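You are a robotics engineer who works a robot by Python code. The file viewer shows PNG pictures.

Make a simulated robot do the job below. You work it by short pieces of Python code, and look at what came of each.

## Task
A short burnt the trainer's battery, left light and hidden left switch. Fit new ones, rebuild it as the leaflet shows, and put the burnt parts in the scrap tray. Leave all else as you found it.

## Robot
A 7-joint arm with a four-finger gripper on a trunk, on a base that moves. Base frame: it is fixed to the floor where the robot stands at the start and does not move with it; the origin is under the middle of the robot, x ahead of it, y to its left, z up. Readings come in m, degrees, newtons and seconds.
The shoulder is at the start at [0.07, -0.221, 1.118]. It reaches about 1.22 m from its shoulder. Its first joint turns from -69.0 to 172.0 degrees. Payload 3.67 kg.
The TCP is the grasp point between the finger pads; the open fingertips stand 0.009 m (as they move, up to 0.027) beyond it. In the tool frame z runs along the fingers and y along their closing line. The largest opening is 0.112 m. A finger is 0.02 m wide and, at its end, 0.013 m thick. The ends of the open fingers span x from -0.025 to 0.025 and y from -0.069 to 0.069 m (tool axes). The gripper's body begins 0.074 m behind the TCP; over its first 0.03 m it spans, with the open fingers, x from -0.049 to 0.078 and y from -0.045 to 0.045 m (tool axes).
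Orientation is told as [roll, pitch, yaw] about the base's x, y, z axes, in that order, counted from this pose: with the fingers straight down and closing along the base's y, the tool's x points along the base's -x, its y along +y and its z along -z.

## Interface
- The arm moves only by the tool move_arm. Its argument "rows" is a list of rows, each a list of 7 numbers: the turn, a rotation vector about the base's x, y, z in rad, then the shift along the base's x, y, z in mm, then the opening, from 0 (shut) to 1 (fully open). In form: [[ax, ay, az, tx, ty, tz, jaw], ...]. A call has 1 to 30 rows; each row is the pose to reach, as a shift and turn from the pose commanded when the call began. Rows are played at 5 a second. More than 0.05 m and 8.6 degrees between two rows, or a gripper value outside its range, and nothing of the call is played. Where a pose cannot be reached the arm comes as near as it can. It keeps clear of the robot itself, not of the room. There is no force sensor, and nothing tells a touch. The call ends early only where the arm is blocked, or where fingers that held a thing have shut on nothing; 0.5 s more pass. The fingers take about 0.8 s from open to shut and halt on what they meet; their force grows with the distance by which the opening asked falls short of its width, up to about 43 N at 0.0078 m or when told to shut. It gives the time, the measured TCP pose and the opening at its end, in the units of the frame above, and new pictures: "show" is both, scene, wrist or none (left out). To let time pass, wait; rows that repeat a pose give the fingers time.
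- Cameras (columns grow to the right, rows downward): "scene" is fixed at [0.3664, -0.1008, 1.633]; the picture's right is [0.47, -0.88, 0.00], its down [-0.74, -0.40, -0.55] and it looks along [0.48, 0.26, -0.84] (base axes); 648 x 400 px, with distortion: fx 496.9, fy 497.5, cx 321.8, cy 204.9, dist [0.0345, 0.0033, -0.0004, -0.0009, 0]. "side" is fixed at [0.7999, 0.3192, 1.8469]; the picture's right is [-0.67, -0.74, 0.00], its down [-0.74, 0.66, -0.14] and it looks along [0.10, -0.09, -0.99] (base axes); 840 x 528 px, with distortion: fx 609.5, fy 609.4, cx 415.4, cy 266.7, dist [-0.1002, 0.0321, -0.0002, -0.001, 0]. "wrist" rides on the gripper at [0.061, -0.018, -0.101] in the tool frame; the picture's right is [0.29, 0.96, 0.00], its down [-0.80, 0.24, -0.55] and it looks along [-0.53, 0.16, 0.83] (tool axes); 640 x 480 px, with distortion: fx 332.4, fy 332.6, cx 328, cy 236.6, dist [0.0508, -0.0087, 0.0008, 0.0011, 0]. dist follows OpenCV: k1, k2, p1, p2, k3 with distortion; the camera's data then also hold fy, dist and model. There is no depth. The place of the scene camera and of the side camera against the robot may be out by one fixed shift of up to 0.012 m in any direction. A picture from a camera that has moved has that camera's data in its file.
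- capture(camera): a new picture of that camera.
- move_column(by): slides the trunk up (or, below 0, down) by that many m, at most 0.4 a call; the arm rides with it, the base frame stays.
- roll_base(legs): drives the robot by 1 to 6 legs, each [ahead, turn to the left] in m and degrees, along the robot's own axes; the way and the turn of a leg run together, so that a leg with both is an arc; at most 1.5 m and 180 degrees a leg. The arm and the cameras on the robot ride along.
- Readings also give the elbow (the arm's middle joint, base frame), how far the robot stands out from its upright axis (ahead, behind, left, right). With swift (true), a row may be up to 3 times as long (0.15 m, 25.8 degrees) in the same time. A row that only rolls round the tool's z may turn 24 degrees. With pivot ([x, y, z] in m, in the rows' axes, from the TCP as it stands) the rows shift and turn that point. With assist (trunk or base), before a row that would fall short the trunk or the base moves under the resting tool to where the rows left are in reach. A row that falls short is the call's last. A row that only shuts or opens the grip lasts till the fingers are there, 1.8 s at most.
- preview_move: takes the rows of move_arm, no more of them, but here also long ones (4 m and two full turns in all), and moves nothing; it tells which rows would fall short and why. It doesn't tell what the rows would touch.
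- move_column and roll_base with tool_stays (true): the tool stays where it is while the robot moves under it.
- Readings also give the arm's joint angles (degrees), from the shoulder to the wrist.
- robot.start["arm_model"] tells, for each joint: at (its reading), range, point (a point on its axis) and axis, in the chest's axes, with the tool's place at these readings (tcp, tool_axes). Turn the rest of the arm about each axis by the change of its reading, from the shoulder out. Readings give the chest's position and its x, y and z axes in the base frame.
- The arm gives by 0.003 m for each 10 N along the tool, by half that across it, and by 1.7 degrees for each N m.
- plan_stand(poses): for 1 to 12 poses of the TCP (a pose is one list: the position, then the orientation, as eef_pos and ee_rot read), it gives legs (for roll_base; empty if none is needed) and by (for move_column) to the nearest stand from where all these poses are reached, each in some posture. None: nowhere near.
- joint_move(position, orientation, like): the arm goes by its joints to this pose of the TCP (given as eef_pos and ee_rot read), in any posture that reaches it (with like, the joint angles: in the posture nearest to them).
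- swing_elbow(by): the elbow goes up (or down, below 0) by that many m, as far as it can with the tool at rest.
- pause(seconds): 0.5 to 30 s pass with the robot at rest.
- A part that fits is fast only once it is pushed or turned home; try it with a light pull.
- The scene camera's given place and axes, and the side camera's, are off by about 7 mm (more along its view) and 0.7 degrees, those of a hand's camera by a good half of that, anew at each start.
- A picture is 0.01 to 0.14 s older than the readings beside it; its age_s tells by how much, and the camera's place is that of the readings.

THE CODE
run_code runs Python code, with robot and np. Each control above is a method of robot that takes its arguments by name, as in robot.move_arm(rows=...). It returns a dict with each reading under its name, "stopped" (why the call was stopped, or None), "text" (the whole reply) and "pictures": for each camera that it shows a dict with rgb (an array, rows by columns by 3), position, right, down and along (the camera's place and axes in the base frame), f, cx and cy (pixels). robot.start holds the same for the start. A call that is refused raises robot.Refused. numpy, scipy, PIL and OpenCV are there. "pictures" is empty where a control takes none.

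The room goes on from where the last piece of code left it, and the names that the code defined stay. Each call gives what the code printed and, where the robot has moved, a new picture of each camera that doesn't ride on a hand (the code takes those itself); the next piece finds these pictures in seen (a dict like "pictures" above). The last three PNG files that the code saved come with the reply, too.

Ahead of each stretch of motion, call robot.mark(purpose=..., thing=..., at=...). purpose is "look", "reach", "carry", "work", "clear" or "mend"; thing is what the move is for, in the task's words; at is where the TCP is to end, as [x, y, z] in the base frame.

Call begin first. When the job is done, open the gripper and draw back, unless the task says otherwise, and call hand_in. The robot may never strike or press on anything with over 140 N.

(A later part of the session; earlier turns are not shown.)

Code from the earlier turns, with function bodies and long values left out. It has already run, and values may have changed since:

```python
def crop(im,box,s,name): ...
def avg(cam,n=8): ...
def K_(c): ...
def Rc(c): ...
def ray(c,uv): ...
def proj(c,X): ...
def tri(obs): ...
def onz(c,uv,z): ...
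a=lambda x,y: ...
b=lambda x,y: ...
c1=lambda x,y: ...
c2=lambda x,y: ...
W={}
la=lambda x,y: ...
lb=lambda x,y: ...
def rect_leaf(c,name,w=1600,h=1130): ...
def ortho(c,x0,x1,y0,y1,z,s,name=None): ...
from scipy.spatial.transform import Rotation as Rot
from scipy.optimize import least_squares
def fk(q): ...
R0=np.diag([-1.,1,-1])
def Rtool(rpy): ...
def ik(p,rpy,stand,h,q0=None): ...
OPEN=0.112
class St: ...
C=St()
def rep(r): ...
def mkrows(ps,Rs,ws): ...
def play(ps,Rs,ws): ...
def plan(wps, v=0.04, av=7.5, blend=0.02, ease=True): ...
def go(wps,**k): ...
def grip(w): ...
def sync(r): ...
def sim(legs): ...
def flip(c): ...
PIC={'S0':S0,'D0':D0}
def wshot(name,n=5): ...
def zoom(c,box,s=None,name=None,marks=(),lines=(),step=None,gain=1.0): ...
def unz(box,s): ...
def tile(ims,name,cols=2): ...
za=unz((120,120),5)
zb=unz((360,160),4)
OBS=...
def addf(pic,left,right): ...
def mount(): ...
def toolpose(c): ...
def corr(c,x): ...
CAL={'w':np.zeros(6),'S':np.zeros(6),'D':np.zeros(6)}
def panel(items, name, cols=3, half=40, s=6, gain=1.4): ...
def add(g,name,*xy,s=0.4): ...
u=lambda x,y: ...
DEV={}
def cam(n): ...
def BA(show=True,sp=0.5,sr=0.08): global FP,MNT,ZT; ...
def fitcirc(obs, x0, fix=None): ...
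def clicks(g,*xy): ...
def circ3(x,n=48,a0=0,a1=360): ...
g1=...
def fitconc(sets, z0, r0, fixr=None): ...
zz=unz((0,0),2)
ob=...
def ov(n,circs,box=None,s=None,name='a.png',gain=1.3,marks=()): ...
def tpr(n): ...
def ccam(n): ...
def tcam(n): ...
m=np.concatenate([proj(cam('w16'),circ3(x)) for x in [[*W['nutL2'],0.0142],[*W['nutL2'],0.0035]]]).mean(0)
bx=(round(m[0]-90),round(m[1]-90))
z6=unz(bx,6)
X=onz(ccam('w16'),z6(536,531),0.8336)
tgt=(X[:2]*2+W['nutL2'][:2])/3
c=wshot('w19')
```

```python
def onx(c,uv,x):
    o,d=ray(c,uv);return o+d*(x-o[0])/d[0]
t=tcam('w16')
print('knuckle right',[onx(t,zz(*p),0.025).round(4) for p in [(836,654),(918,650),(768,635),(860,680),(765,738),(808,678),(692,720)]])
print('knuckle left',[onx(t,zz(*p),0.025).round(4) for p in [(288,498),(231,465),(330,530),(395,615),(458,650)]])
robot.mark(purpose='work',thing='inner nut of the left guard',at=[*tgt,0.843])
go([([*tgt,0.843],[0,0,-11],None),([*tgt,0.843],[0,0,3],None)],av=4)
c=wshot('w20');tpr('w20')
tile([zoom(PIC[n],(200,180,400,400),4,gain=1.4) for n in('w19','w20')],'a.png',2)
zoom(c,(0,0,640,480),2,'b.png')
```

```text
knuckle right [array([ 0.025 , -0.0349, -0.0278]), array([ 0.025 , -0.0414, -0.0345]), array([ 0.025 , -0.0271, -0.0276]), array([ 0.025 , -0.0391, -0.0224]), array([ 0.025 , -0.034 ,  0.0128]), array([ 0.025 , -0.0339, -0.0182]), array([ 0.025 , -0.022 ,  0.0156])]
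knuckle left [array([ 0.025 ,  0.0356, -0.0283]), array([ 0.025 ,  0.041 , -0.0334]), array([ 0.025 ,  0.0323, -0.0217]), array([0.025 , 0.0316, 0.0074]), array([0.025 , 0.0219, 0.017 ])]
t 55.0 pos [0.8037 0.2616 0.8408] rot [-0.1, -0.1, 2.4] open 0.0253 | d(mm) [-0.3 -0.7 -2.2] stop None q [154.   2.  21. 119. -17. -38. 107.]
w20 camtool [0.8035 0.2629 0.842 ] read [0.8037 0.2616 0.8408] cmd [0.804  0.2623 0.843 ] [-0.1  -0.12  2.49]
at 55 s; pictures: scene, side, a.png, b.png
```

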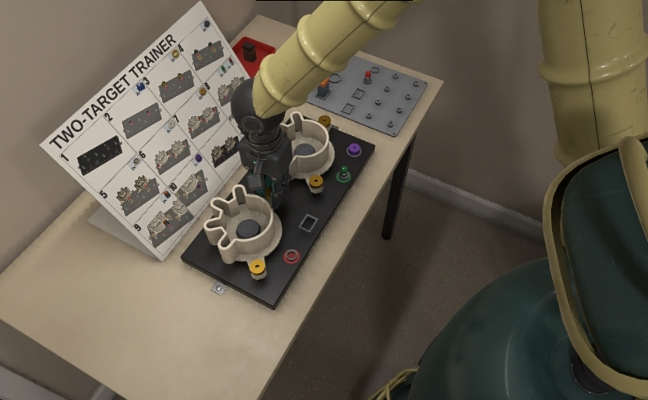

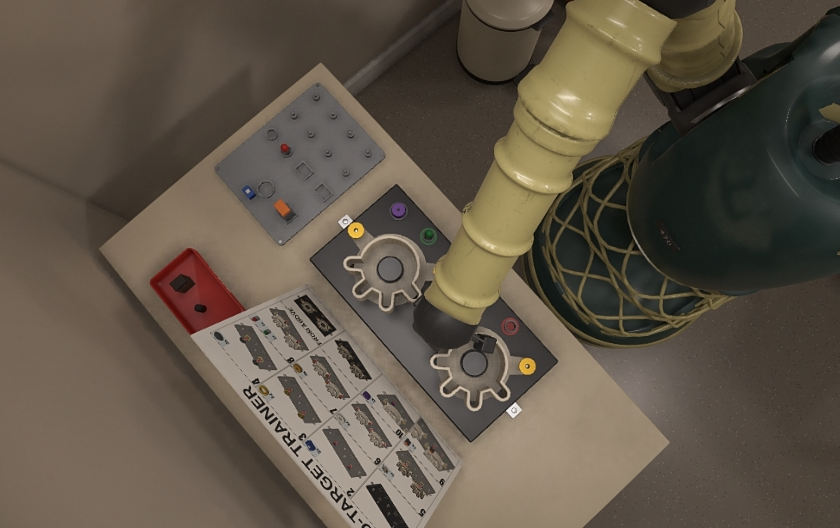

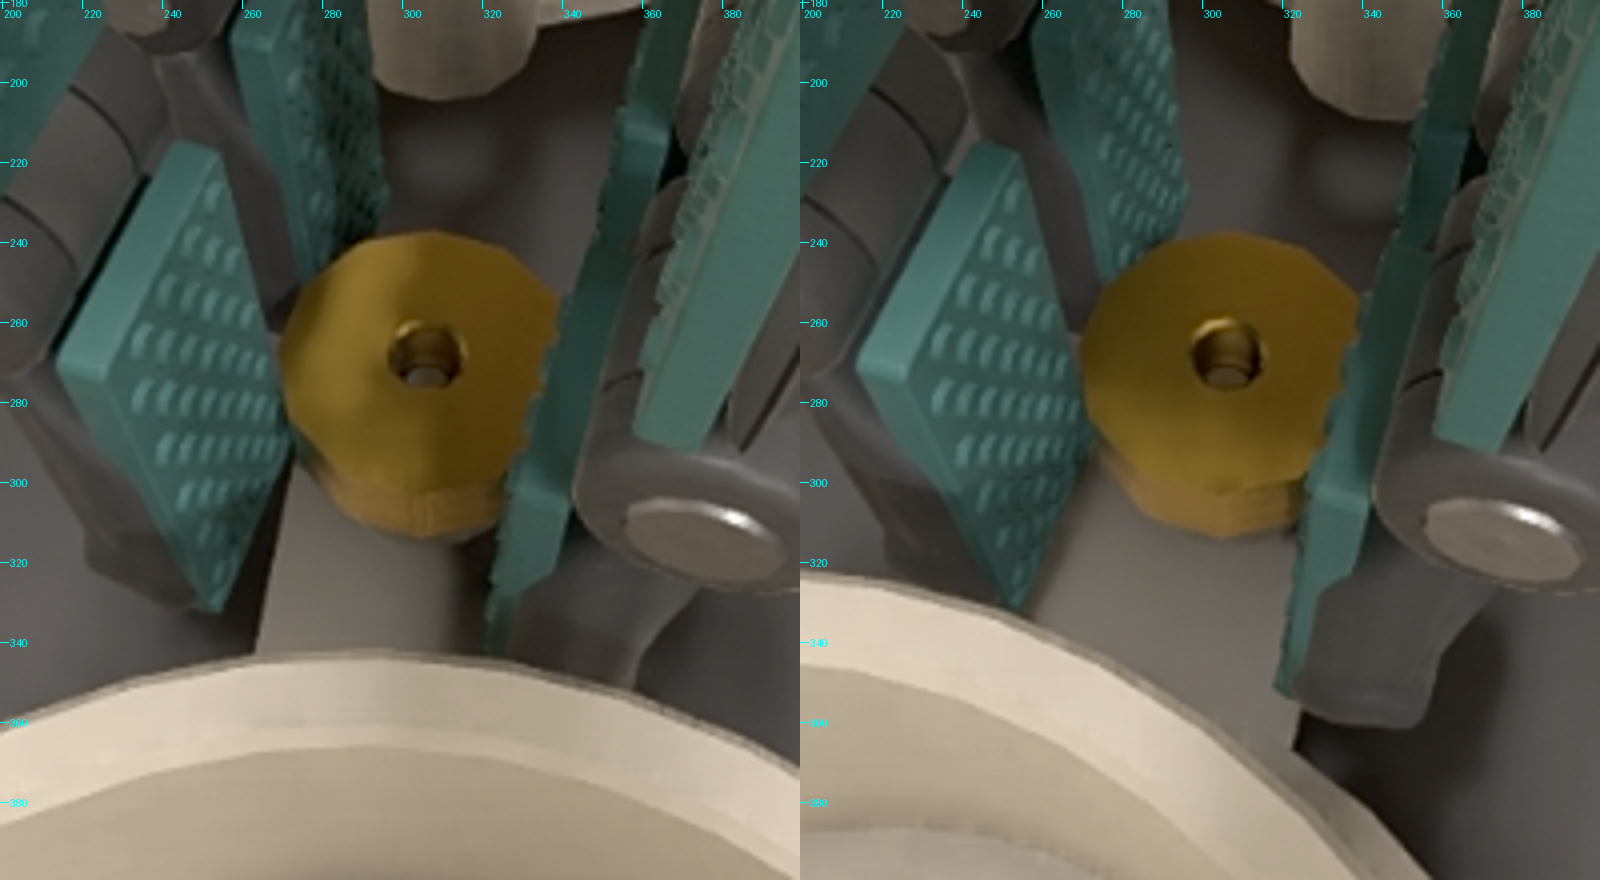

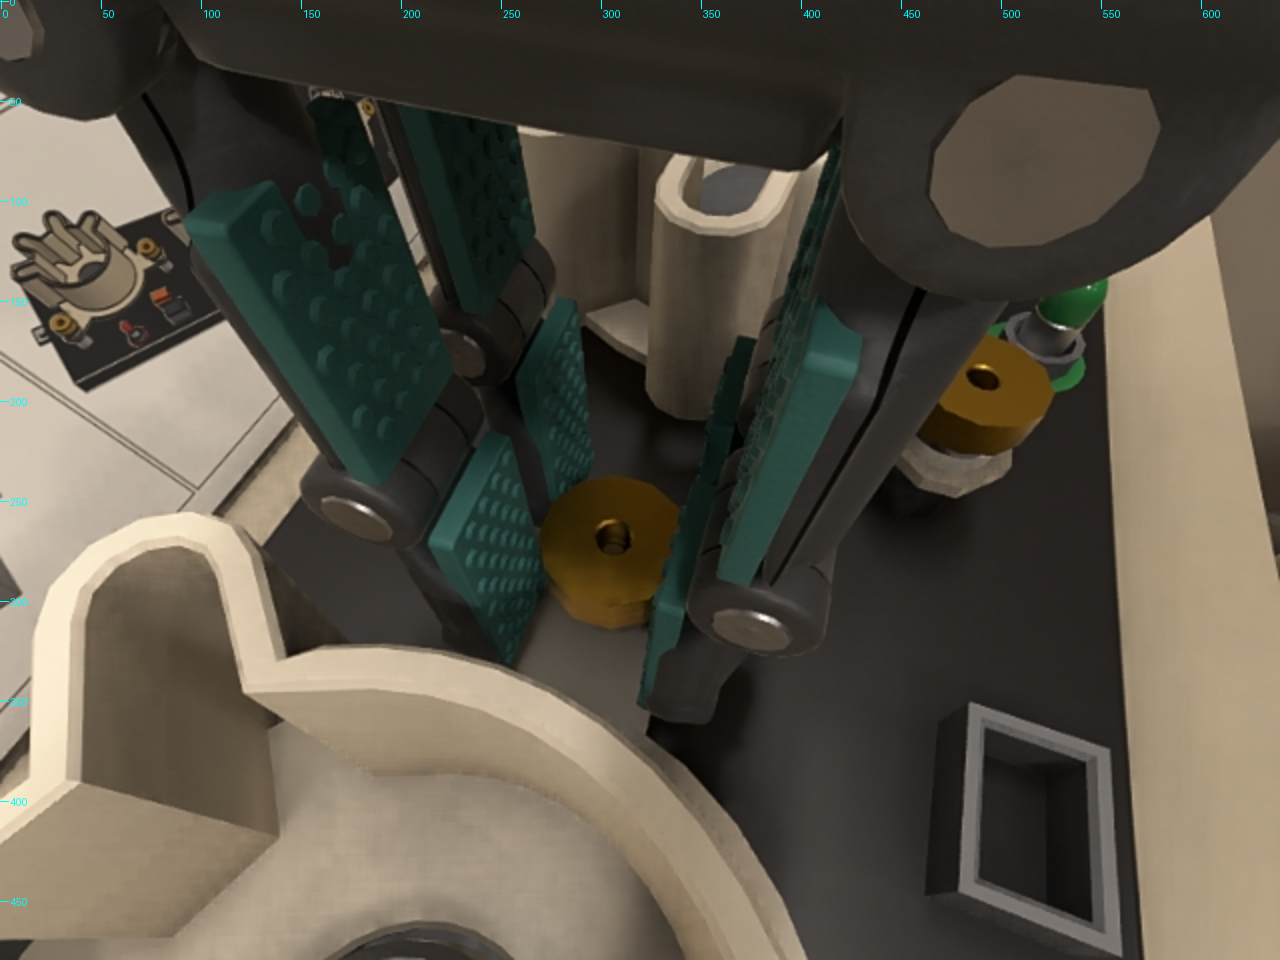

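```python
robot.mark(purpose='work',thing='inner nut of the left guard',at=[*tgt,0.844])
go([([*tgt,0.8435],[0,0,28],None)],av=7)
c=wshot('w21');tpr('w21')
tile([zoom(PIC[n],(255,225,365,335),7,gain=1.6) for n in('w19','w21')],'a.png',2)
zoom(c,(0,0,640,480),2,'b.png',gain=1.3)
```

```text
t 56.3 pos [0.8037 0.2616 0.8409] rot [0.0, 0.0, 27.7] open 0.0253 | d(mm) [-0.3 -0.7 -2.6] stop None q [152.   7.  25. 119. -27. -40.  90.]
w21 camtool [0.8033 0.2637 0.8417] read [0.8037 0.2616 0.8409] cmd [0.804  0.2623 0.8435] [-0.01 -0.18 27.66]
at 56 s; pictures: scene, side, a.png, b.png
```

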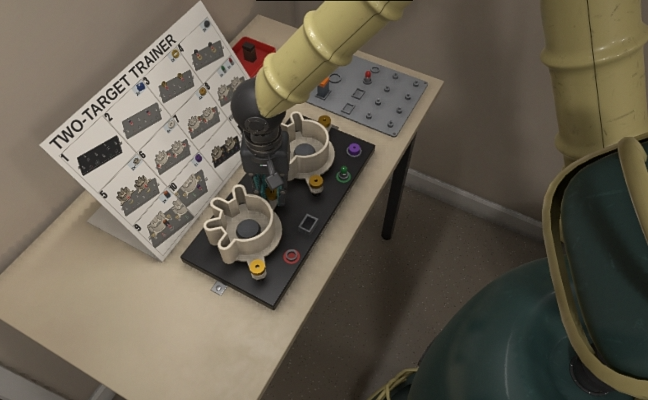

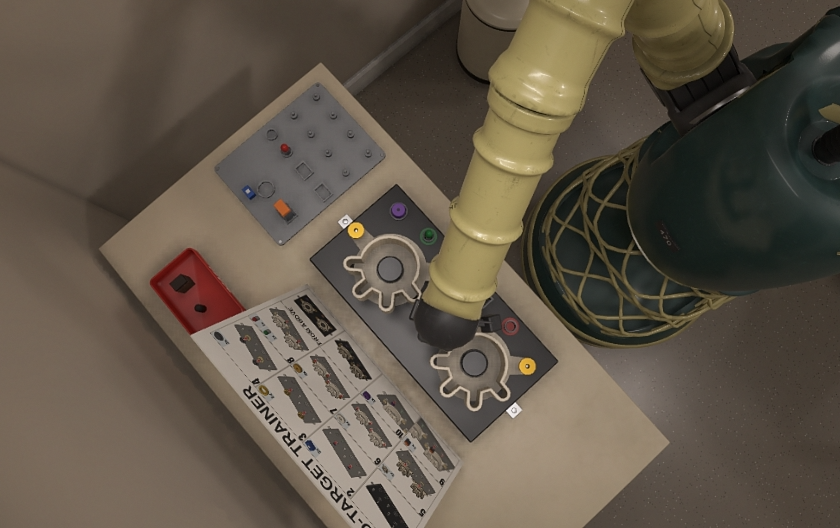

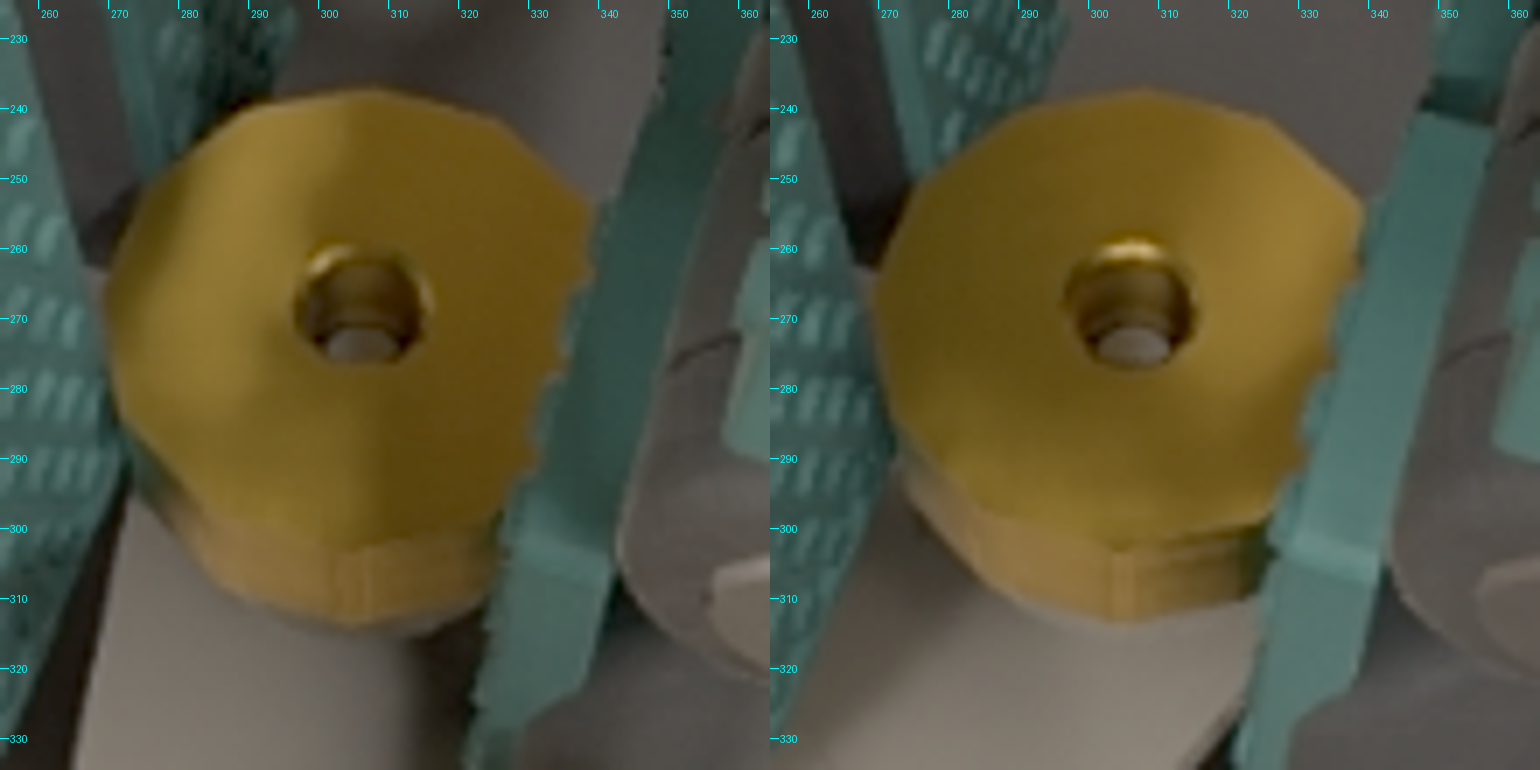

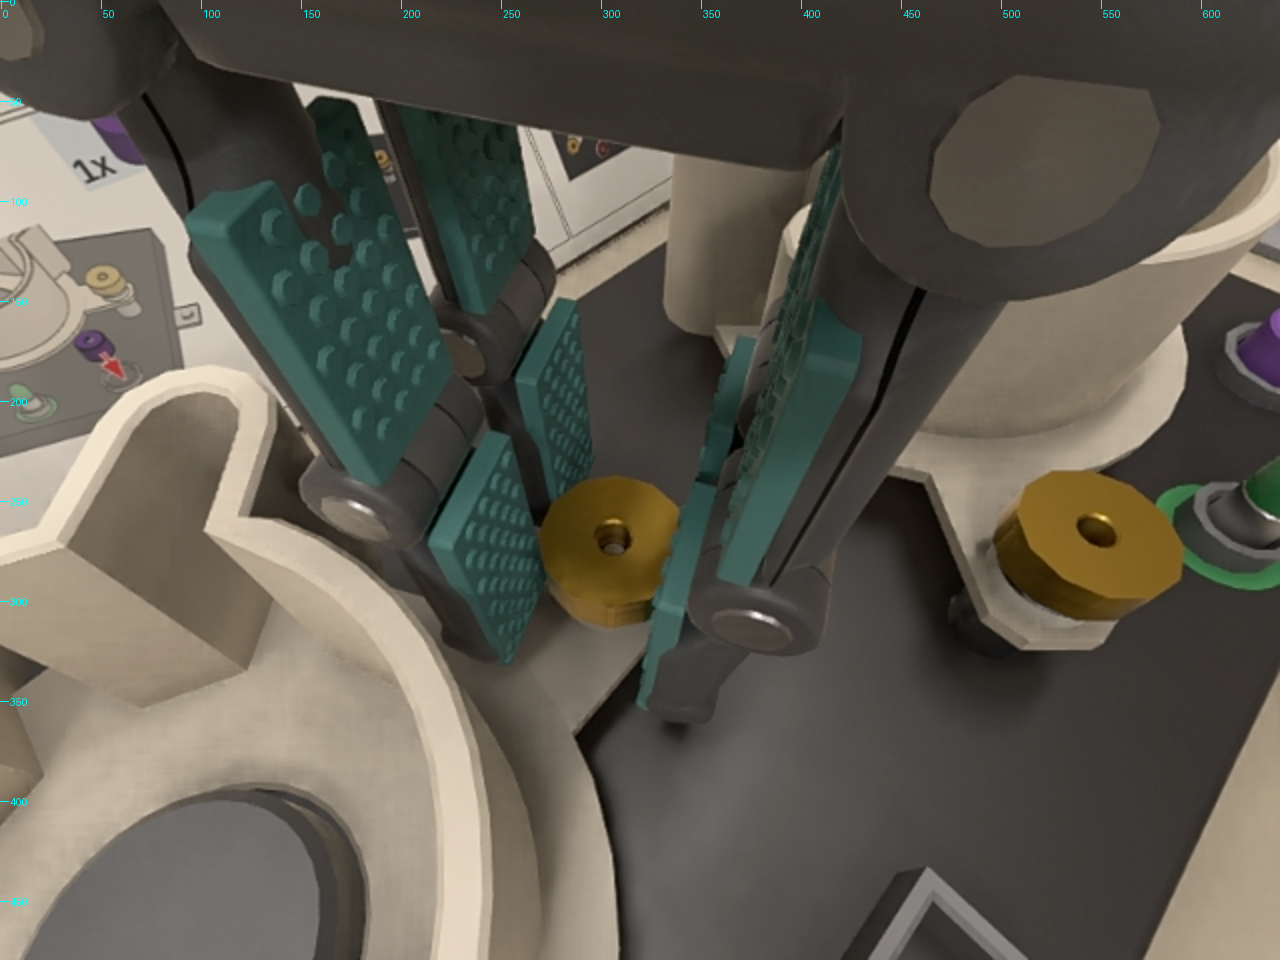

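```python
OBS+=[('w20','nutL2',(306.0,268.0),.4),('w21','nutL2',(306.0,267.9),.4),('w20','nutR1',zz(983,376),.6),('w21','nutR1',zz(1097,529),.6),('w20','h_rb',zz(969,702),.6),('w20','h_rf',zz(1110,748),.6),('w20','h_lb',zz(958,892),.6),('w20','h_lf',zz(1122,957),.7)]
BA(show=['nutL1','nutL2','peg1','peg2'],sp=0.6,sr=0.1)
ob=[(cam('w16'),zz(*p)) for p in [(450,797),(520,775),(600,768),(700,787),(790,838),(860,905)]]+[(cam('w20'),zz(*p)) for p in [(300,657),(400,648),(500,675),(600,735),(680,825),(735,930)]]+[(cam('w21'),zz(*p)) for p in [(270,524),(340,558),(420,635),(465,720),(481,840),(478,930)]]
ob+=[(cam('w15'),zz(*p)) for p in [(20,744),(120,715),(220,645),(270,570)]]+[(cam('w1'),zz(*p)) for p in [(50,605),(100,642),(180,653),(280,628),(340,585)]]+[(cam('w2'),zz(*p)) for p in [(120,558),(210,578),(275,650),(295,750),(275,850),(230,935)]]
wall=fitcirc(ob,[0.716,0.263,0.862,0.05]);print(wall)
print('inner corner',tri([(cam('w16'),zz(420,829)),(cam('w20'),zz(244,692)),(cam('w21'),zz(205,531)),(cam('w2'),zz(14,586)),(cam('w0'),za(932,236))]))
print('inner corner2',tri([(cam('w20'),zz(80,781)),(cam('w21'),zz(64,543)),(cam('w0'),za(879,185))]),'floor',tri([(cam('w20'),zz(279,836)),(cam('w21'),zz(247,669)),(cam('w0'),za(890,360))]))
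w_=wall[0]
I=[ov(n,[w_,[*w_[:3],w_[3]-0.004],[*w_[:2],0.814,w_[3]]],box=b_,s=4,name=None) for n,b_ in [('w20',(100,280,420,480)),('w21',(80,220,400,420))]]
tile(I,'a.png',1)
t=tcam('w21')
def kn(y,z,r,x=0.025):
    a_=np.linspace(0,2*np.pi,30);return proj(t,np.stack([np.full(30,x),y+r*np.cos(a_),z+r*np.sin(a_)],1))
zoom(PIC['w21'],(130,200,450,380),5,'b.png',gain=1.7,lines=[kn(s_*0.0261,-0.028,0.007) for s_ in(1,-1)]+[proj(t,[[0.025,s_*0.01265,-0.02],[0.025,s_*0.01265,0.0185],[0.025,s_*0.0256,0.0185],[0.025,s_*0.0256,-0.02]]) for s_ in(1,-1)])
```

```text
cal {'w': array([ 2.33, -2.23,  1.46,  0.03, -0.05, -0.27]), 'S': array([-14.24,  -5.28,  -3.76,  -0.15,  -0.02,   0.  ]), 'D': array([ -5.27,   1.77, -16.54,  -0.19,   0.23,  -0.02])} sd [0.26 0.29 0.19 0.1  0.1  0.07] fing [24.87  5.06  0.17] {0.0597: 16.6, 0.0508: 17.4, 0.0415: 18.1, 0.1121: 0.8} cost 42.6 231
{'w1': {'h_lf': array([-0.5,  0.8])}, 'fw0': 0.8, 'fw1': 0.9, 'fw2': 0.8, 'fws': 0.9}
w0 dev world [-0.  -0.4  0.6] [ 0.02 -0.06  0.01]
w1 dev world [ 0.5 -0.2  1. ] [ 0.04 -0.08  0.03]
w15 dev world [-0.4 -0.  -0.4] [-0.02  0.07  0.01]
w16 dev world [-0.  -0.  -0.4] [0.01 0.05 0.03]
w2 dev world [ 0.3  1.1 -0.1] [ 0.06 -0.    0.03]
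w20 dev world [-0.4  0.2 -0.8] [ 0.04  0.04 -0.03]
w21 dev world [-0.3 -0.8 -0.3] [-0.05  0.01 -0.01]
w3 dev world [1.2 0.4 0.7] [ 0.02 -0.08  0.  ]
w4 dev world [ 0.4  0.2 -0. ] [ 0.03 -0.01 -0.03]
w5 dev world [-0.3 -0.1 -0.1] [-0.02  0.03  0.  ]
w8 dev world [ 0.1 -0.3  0.2] [-0.01 -0.03  0.01]
w9 dev world [-0.9 -0.1 -0. ] [0.   0.05 0.05]
nutL1 [0.6528 0.2015 0.8339] [0.6 0.5 0.5]
nutL2 [0.8038 0.263  0.8339] [0.3 0.3 0.5]
peg1 [1.1256 0.146  0.7873] [0.6 0.5 0.8]
peg2 [1.1259 0.2009 0.7873] [0.6 0.5 0.8]
(array([0.715 , 0.2649, 0.8612, 0.0511]), 0.98)
inner corner (array([0.7544, 0.2899, 0.8643]), [0.1, 0.1, 0.0, 0.1, 0.1])
inner corner2 (array([0.7414, 0.2991, 0.8655]), [0.1, 0.4, 0.4]) floor (array([0.7416, 0.2993, 0.8165]), [0.2, 0.2, 0.1])
at 56 s; pictures: a.png, b.png
```

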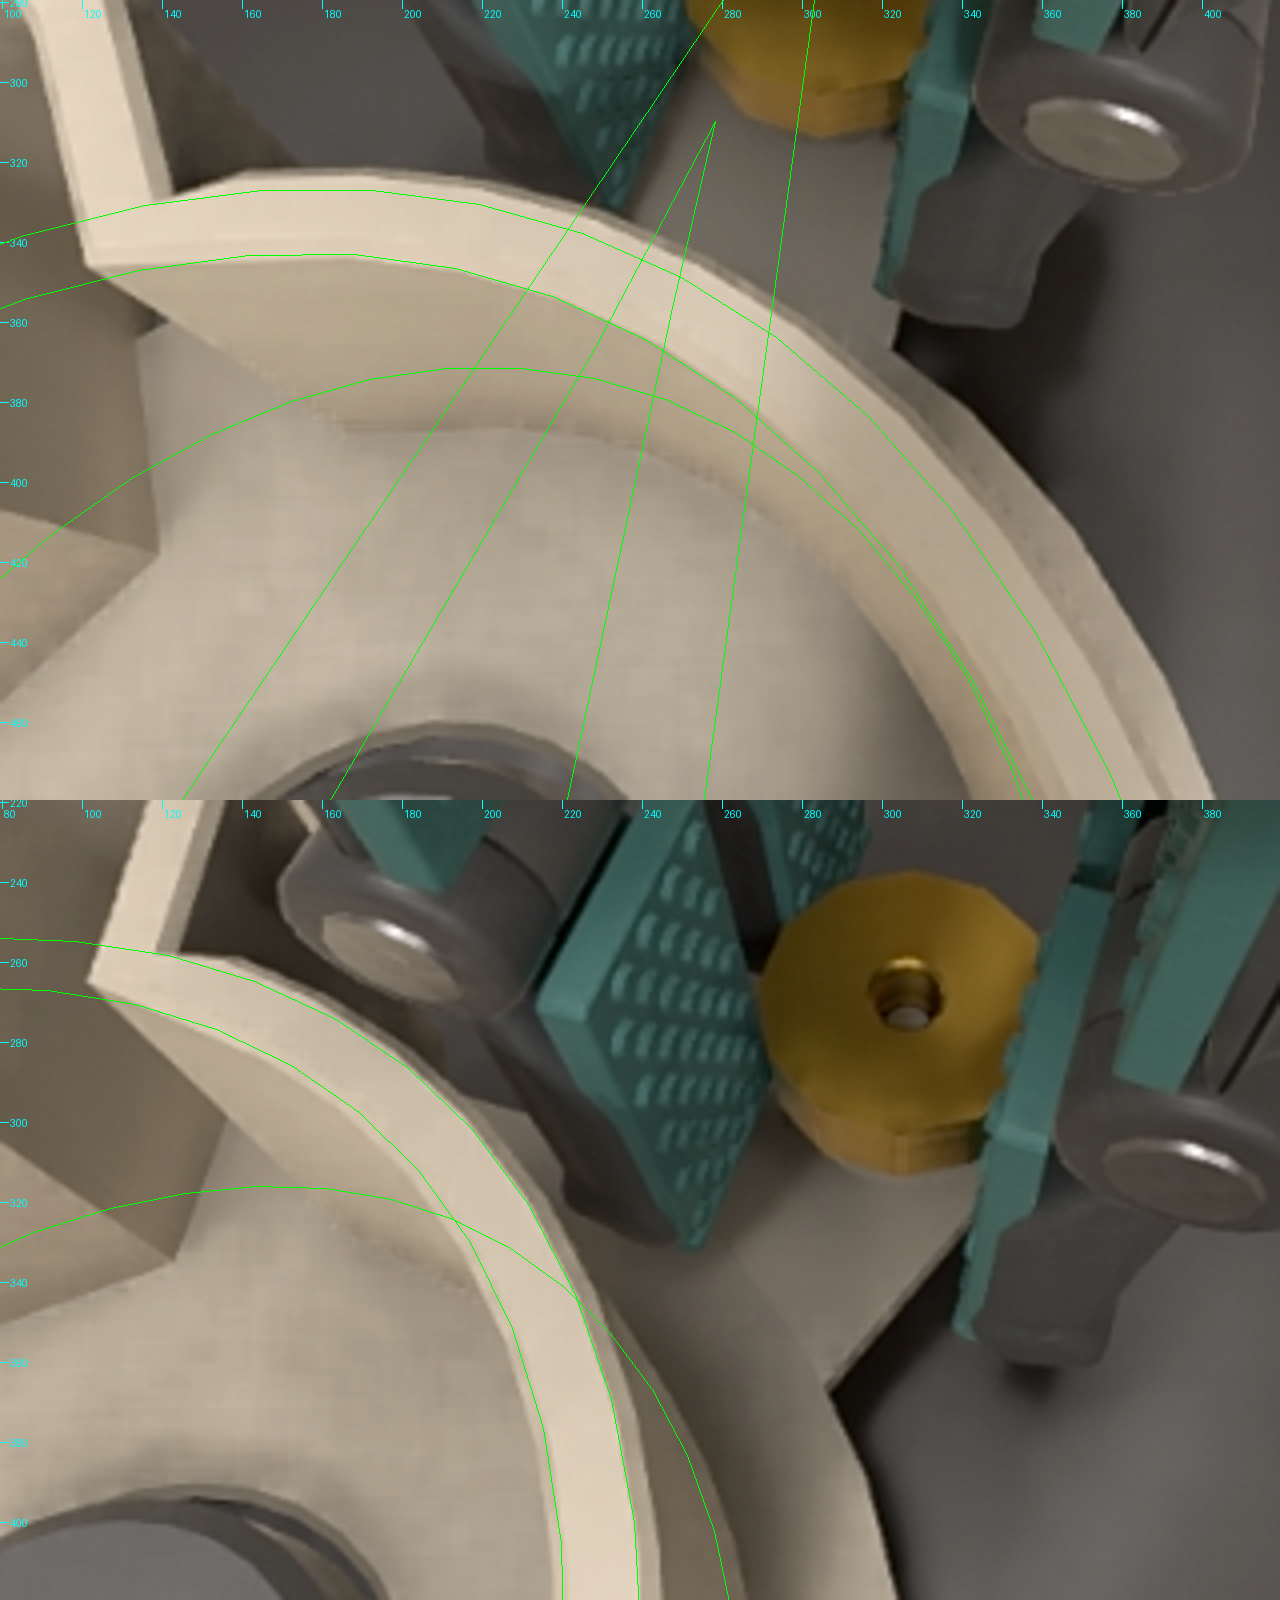

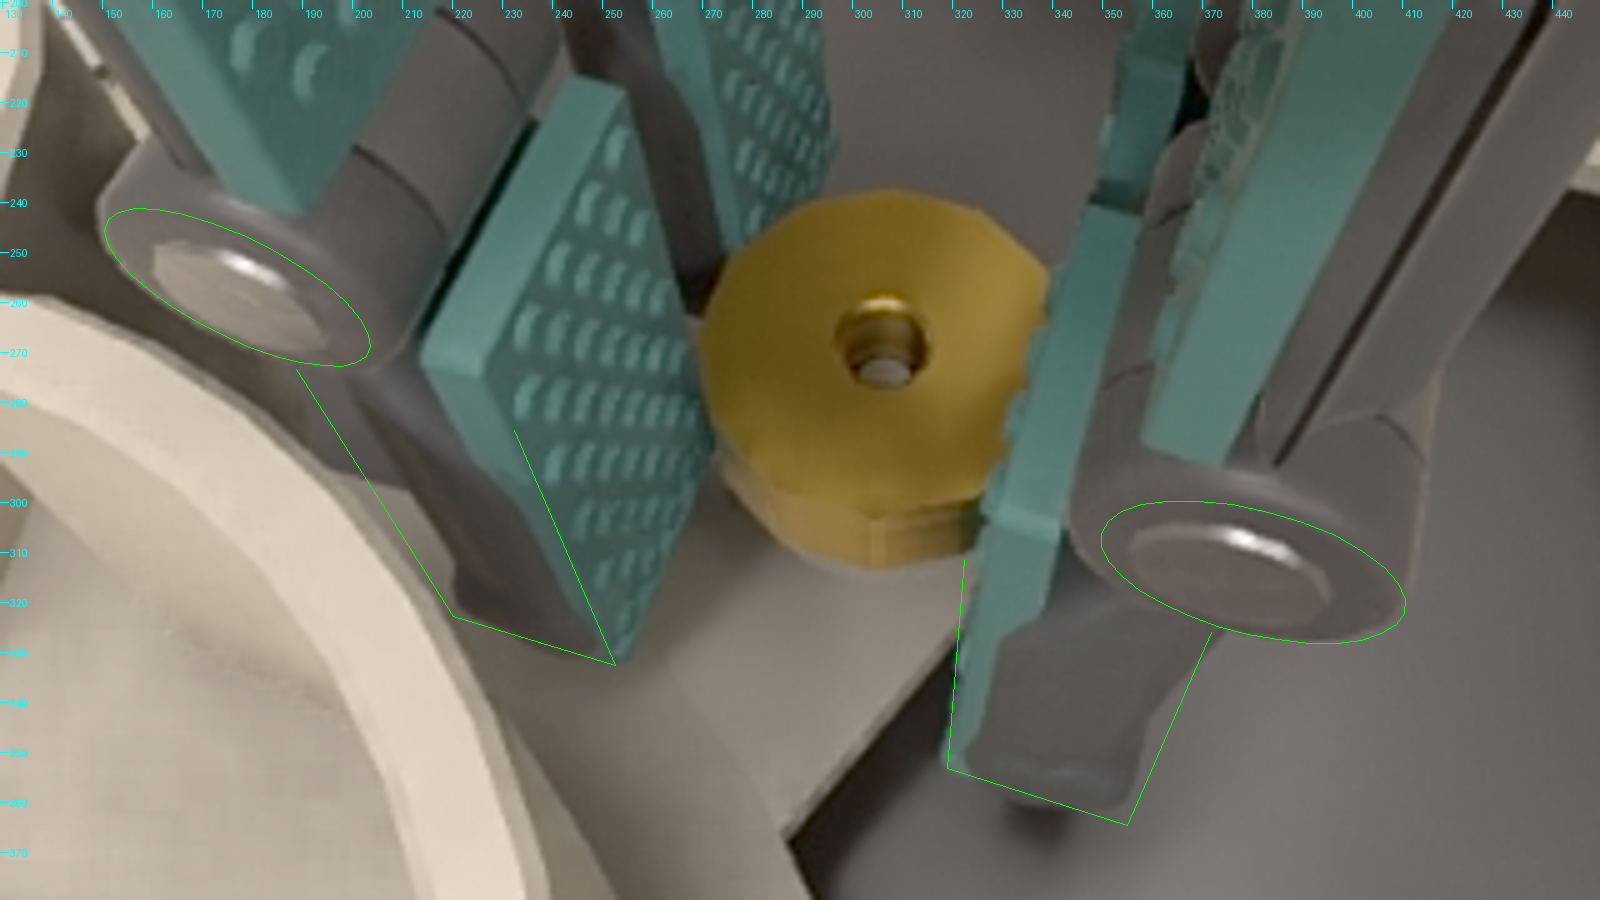

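```python
def yawof(R): return Rot.from_matrix(R@R0).as_euler('xyz',degrees=True)[2]
def spin(d,step=20,ease=True):
    n=int(np.ceil(abs(d)/step+(0.9 if ease else 0)));wt=np.ones(n)
    if ease and n>=3: wt[0]=wt[-1]=0.55
    s=np.cumsum(wt)/wt.sum()*d
    rows=[[0,0,float(np.radians(a_)),0,0,0,float(C.w/OPEN)] for a_ in s]
    r=robot.move_arm(rows=rows);C.R=Rot.from_euler('z',d,degrees=True).as_matrix()@C.R;rep(r)
    print('   yaw lag',round((r['ee_rot'][2]-yawof(C.R)+180)%360-180,2))
    if r['stopped']: print(r['text'])
    return r
N2=np.array([0.8038,0.2628])
robot.mark(purpose='work',thing='inner nut of the left guard',at=[*N2,0.846])
grip(0.033)
go([([*N2,0.8462],[0,0,12],None),([*N2,0.8462],[0,0,-32],None)],av=8.4)
grip(0)
c=wshot('w22');tpr('w22')
print(robot.preview_move(rows=[[0,0,float(np.radians(a_)),0,0,0,0] for a_ in range(20,361,20)])['text'])
print(C.last['text'])
play([np.array([*N2,0.8485])],[Rtool([0,0,-26])],[0])
spin(74,15)
c=wshot('w23');tpr('w23')
tile([zoom(PIC[n],(255,225,365,335),7,gain=1.6) for n in('w22','w23')],'a.png',2)
zoom(c,(0,0,640,480),2,'b.png',gain=1.3)
```

```text
t 57.1 pos [0.8025 0.262  0.8437] rot [-0.1, -0.1, 27.8] open 0.0329 | d(mm) [-1.5 -0.3  0.2] stop None q [152.   7.  25. 119. -27. -41.  90.]
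t 59.3 pos [0.8036 0.2626 0.8468] rot [0.0, 0.1, -32.0] open 0.0329 | d(mm) [-0.2 -0.2  0.6] stop None q [157.  -5.  16. 119.  -4. -37. 129.]
t 59.8 pos [0.8031 0.2616 0.8463] rot [-0.1, 0.1, -32.0] open 0.0251 | d(mm) [-0.7 -1.2  0.1] stop None q [156.  -5.  16. 119.  -4. -37. 129.]
w22 camtool [0.8029 0.2638 0.846 ] read [0.8031 0.2616 0.8463] cmd [0.8038 0.2628 0.8462] [ -0.02   0.   -32.08]
every row is in reach
clock: 59.8
eef_pos: [0.8031, 0.2616, 0.8463]
ee_rot: [-0.1, 0.1, -32.0]
opening: 0.0251
joint angles: [156.5, -4.9, 16.3, 118.9, -3.5, -37.3, 128.8]
elbow: [0.8403, -0.0549, 1.4282]
joints allow a turn about the tool's z of: [40.0, -360.0]
trunk travel left (down, up): [-0.415, 0.425]
robot x, y, heading: [0.6096, -0.3162, 77.4]
stands out: [0.677, 0.28, 0.3, 0.3]
chest position: [0.608, -0.3185, 0.9682]
chest axes: [[0.2222, 0.975, 0.0], [-0.975, 0.2222, 0.0002], [0.0002, -0.0001, 1.0]]
t 60.4 pos [0.8031 0.2616 0.8463] rot [0.0, -0.2, -26.1] open 0.0251 | d(mm) [-0.7 -1.2 -2.2] stop None q [156.  -4.  17. 119.  -6. -37. 125.]
t 62.0 pos [0.8031 0.2617 0.8467] rot [-0.2, 0.2, 48.0] open 0.0251 | d(mm) [-0.7 -1.1 -1.8] stop None q [150.  11.  28. 119. -34. -44.  76.]
   yaw lag 0.0
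w23 camtool [0.8043 0.2624 0.8476] read [0.8031 0.2617 0.8467] cmd [0.8038 0.2628 0.8485] [-0.26  0.07 47.98]
at 62 s; pictures: scene, side, a.png, b.png
```

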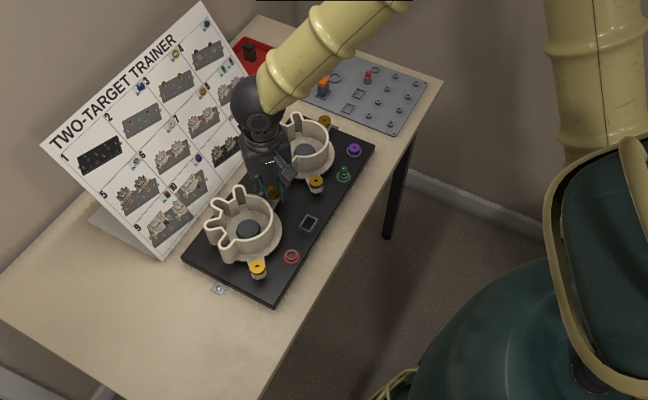

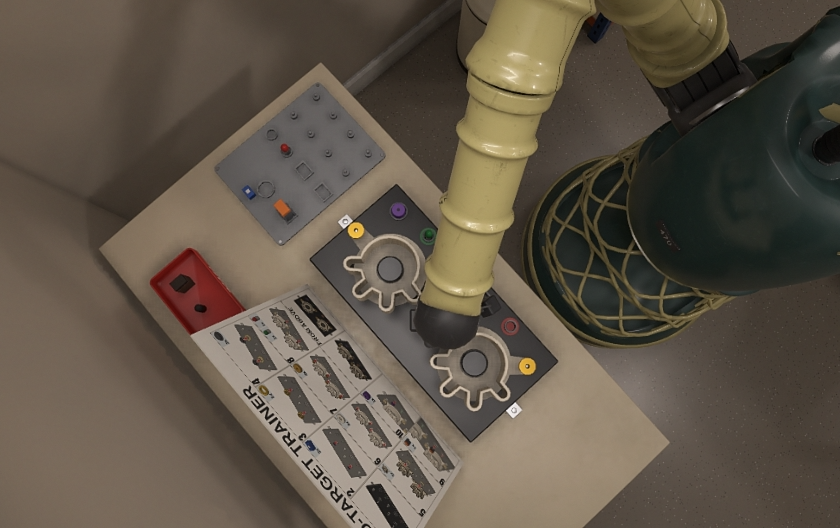

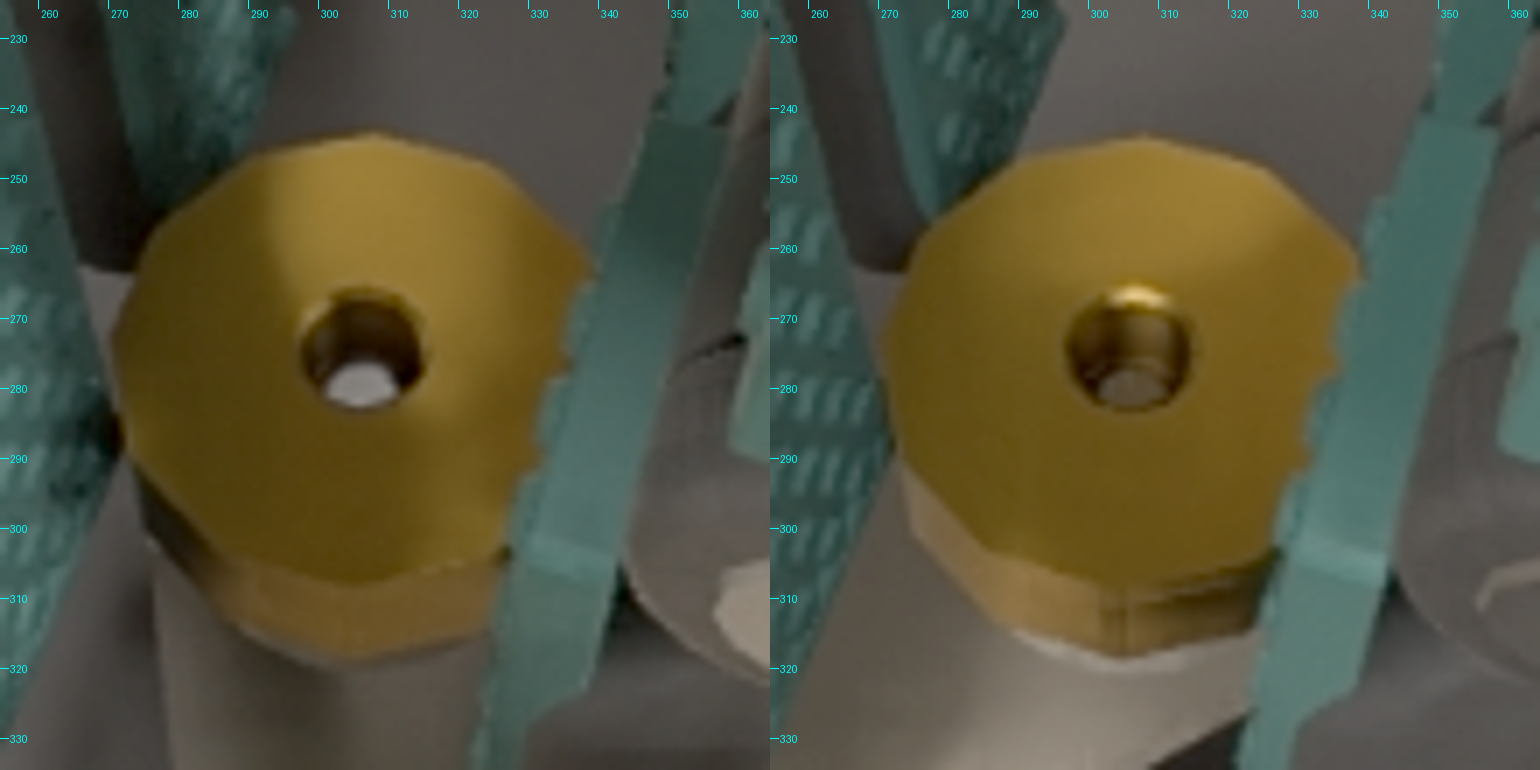

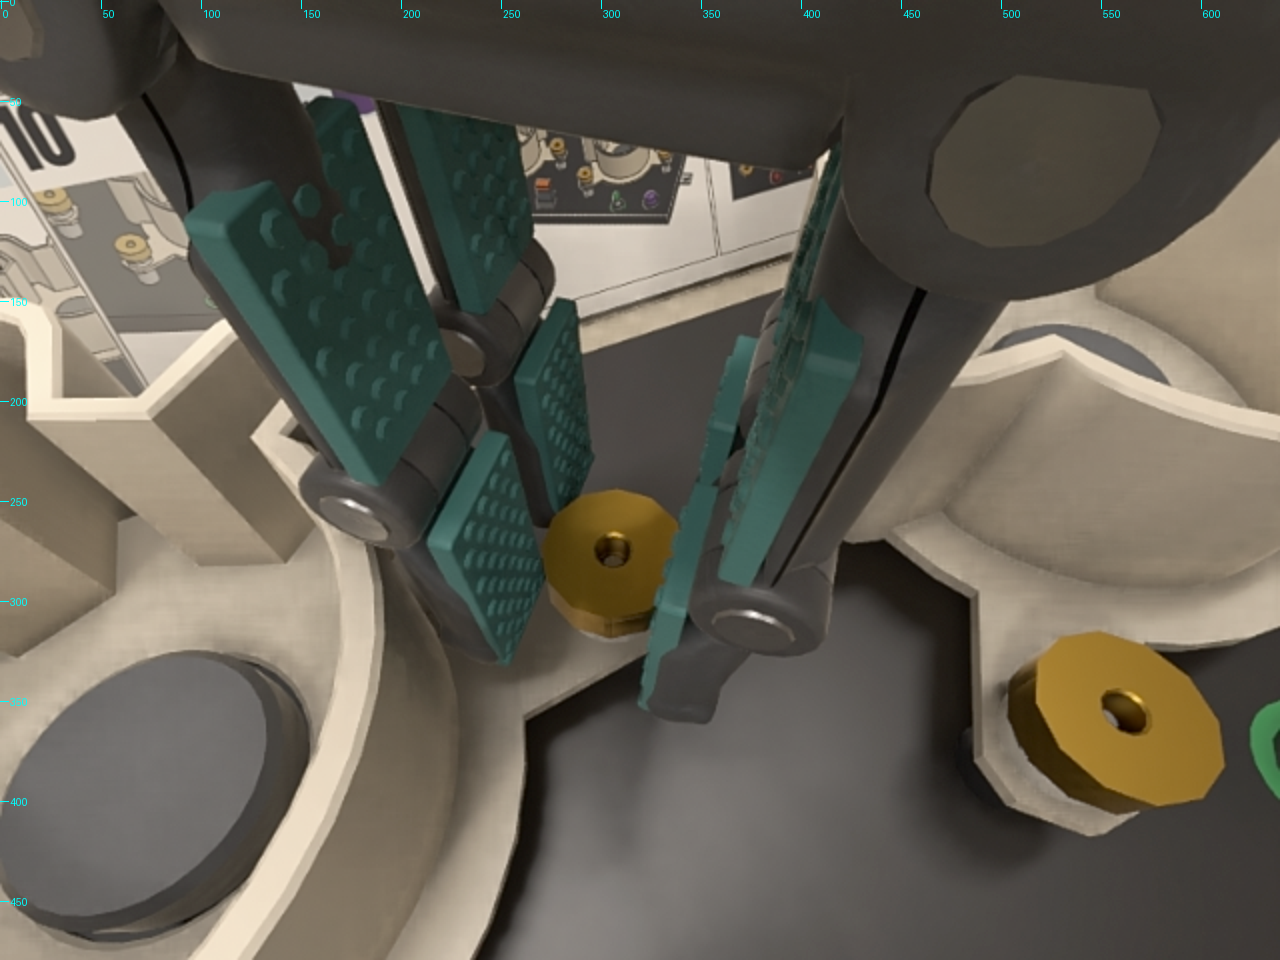

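```python
r=spin(150,20);print(r['elbow'])
c=wshot('w24');tpr('w24')
tile([zoom(PIC[n],(255,225,365,335),7,gain=1.6) for n in('w23','w24')],'a.png',2)
zoom(c,(0,0,640,480),2,'b.png',gain=1.3);print(r['text'])
```

```text
t 64.1 pos [0.8034 0.2617 0.8477] rot [0.0, 0.1, -162.1] open 0.0251 | d(mm) [-0.4 -1.1 -0.8] stop None q [131.  31.  54. 119. -63. -65. -50.]
   yaw lag -0.1
[1.156, -0.0032, 1.2592]
w24 camtool [0.8051 0.2643 0.8476] read [0.8034 0.2617 0.8477] cmd [0.8038 0.2628 0.8485] [  -0.03    0.07 -162.08]
clock: 64.1
eef_pos: [0.8034, 0.2617, 0.8477]
ee_rot: [0.0, 0.1, -162.1]
opening: 0.0251
joint angles: [131.3, 31.3, 53.6, 118.9, -63.1, -65.2, -50.5]
elbow: [1.156, -0.0032, 1.2592]
joints allow a turn about the tool's z of: [280.0, -130.0]
trunk travel left (down, up): [-0.415, 0.425]
robot x, y, heading: [0.6096, -0.3162, 77.4]
stands out: [0.681, 0.28, 0.3, 0.559]
chest position: [0.6081, -0.3193, 0.9681]
chest axes: [[0.2222, 0.975, -0.0001], [-0.975, 0.2222, 0.0004], [0.0004, 0.0, 1.0]]
at 64 s; pictures: scene, side, a.png, b.png
```

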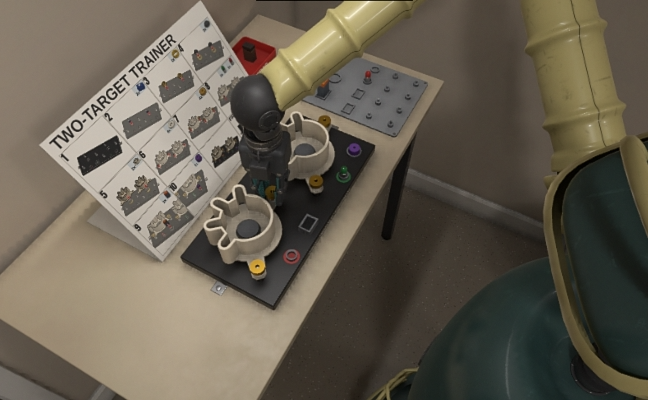

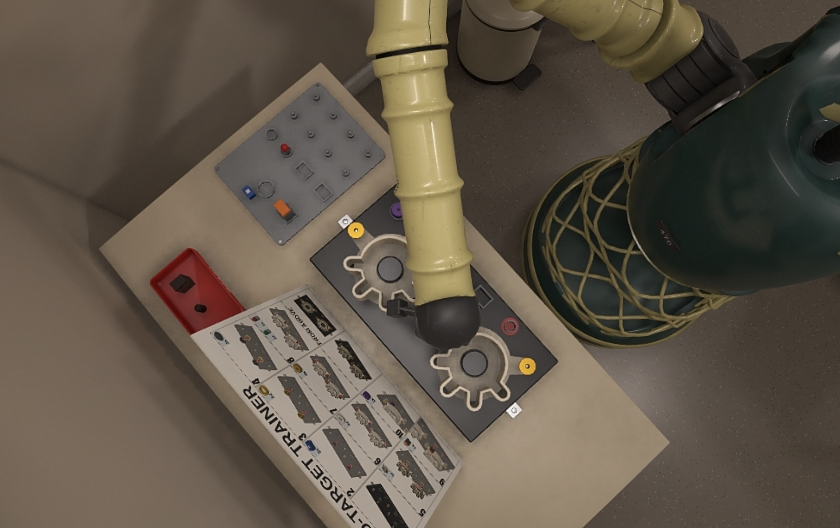

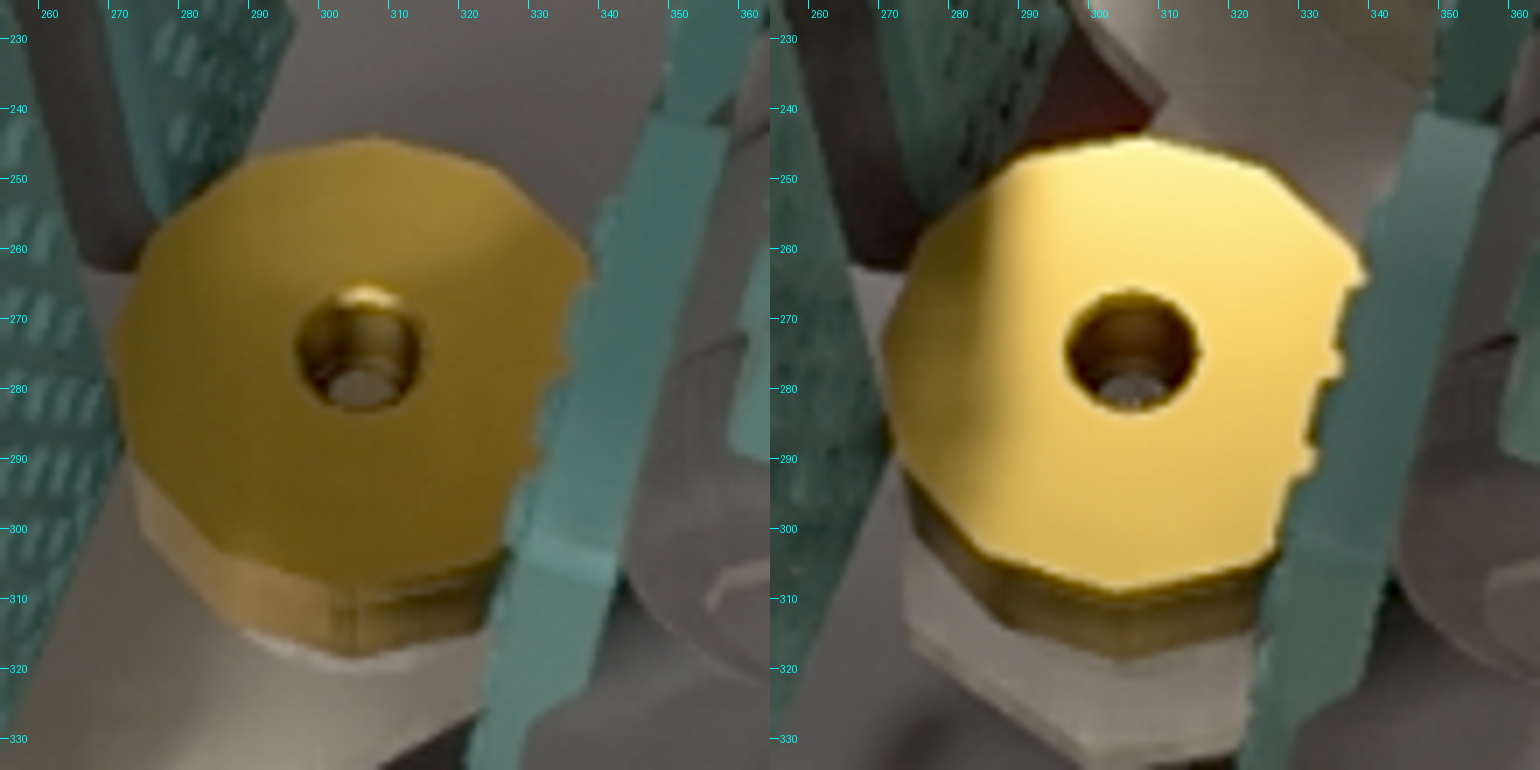

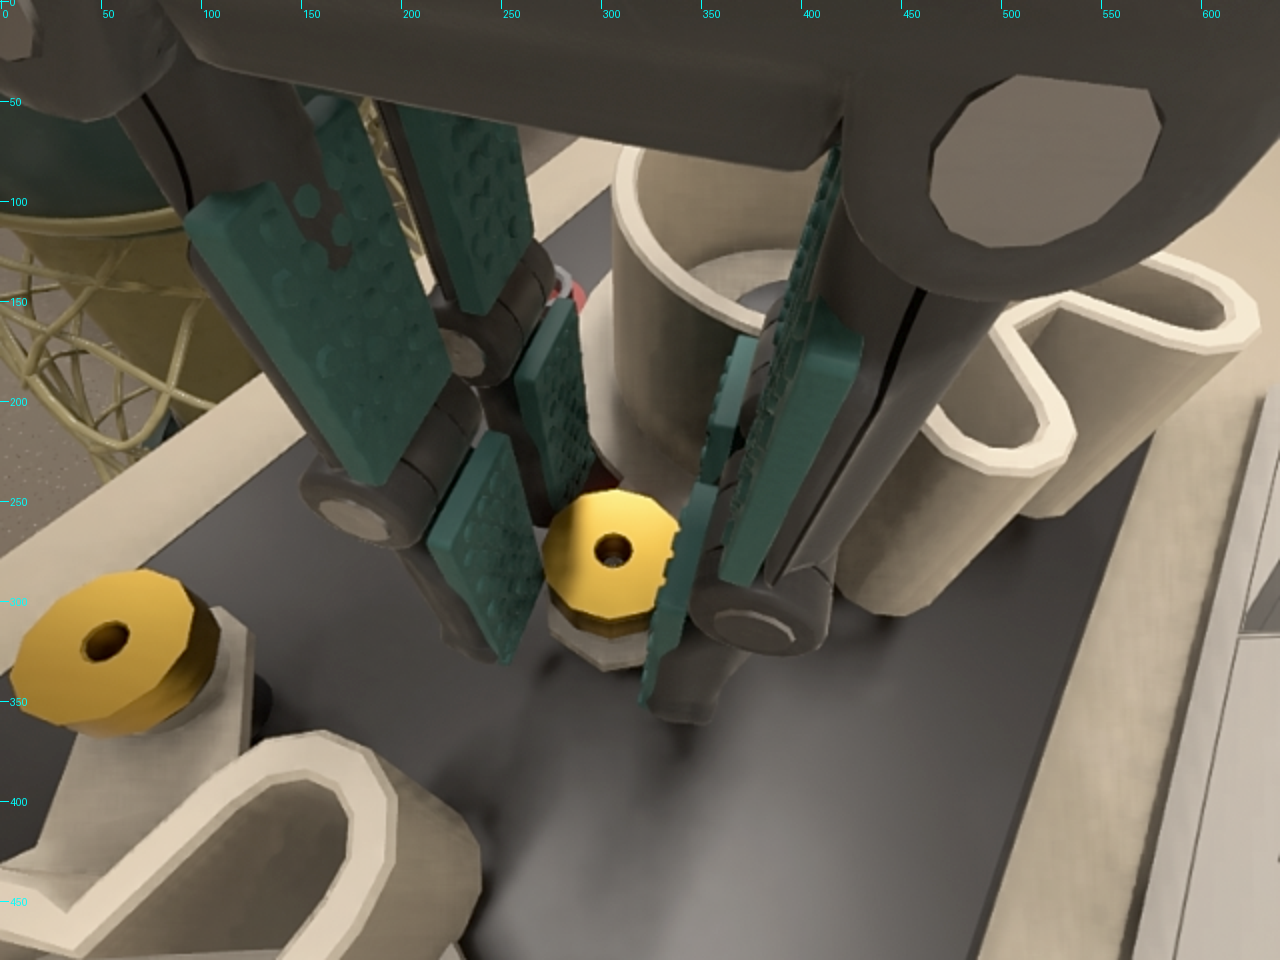

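```python
go([([*N2,0.852],None,None,0.004)])
c=wshot('w25');tpr('w25')
tile([zoom(PIC[n],(255,225,365,335),7,gain=1.6) for n in('w24','w25')],'a.png',2)
```

```text
t 64.4 pos [0.8035 0.2617 0.8477] rot [0.0, 0.1, -162.0] open 0.0251 | d(mm) [-0.3 -1.1 -4.3] stop None q [131.  31.  54. 119. -63. -65. -50.]
w25 camtool [0.8051 0.2643 0.8476] read [0.8035 0.2617 0.8477] cmd [0.8038 0.2628 0.852 ] [  -0.03    0.05 -162.03]
at 64 s; pictures: scene, side, a.png
```

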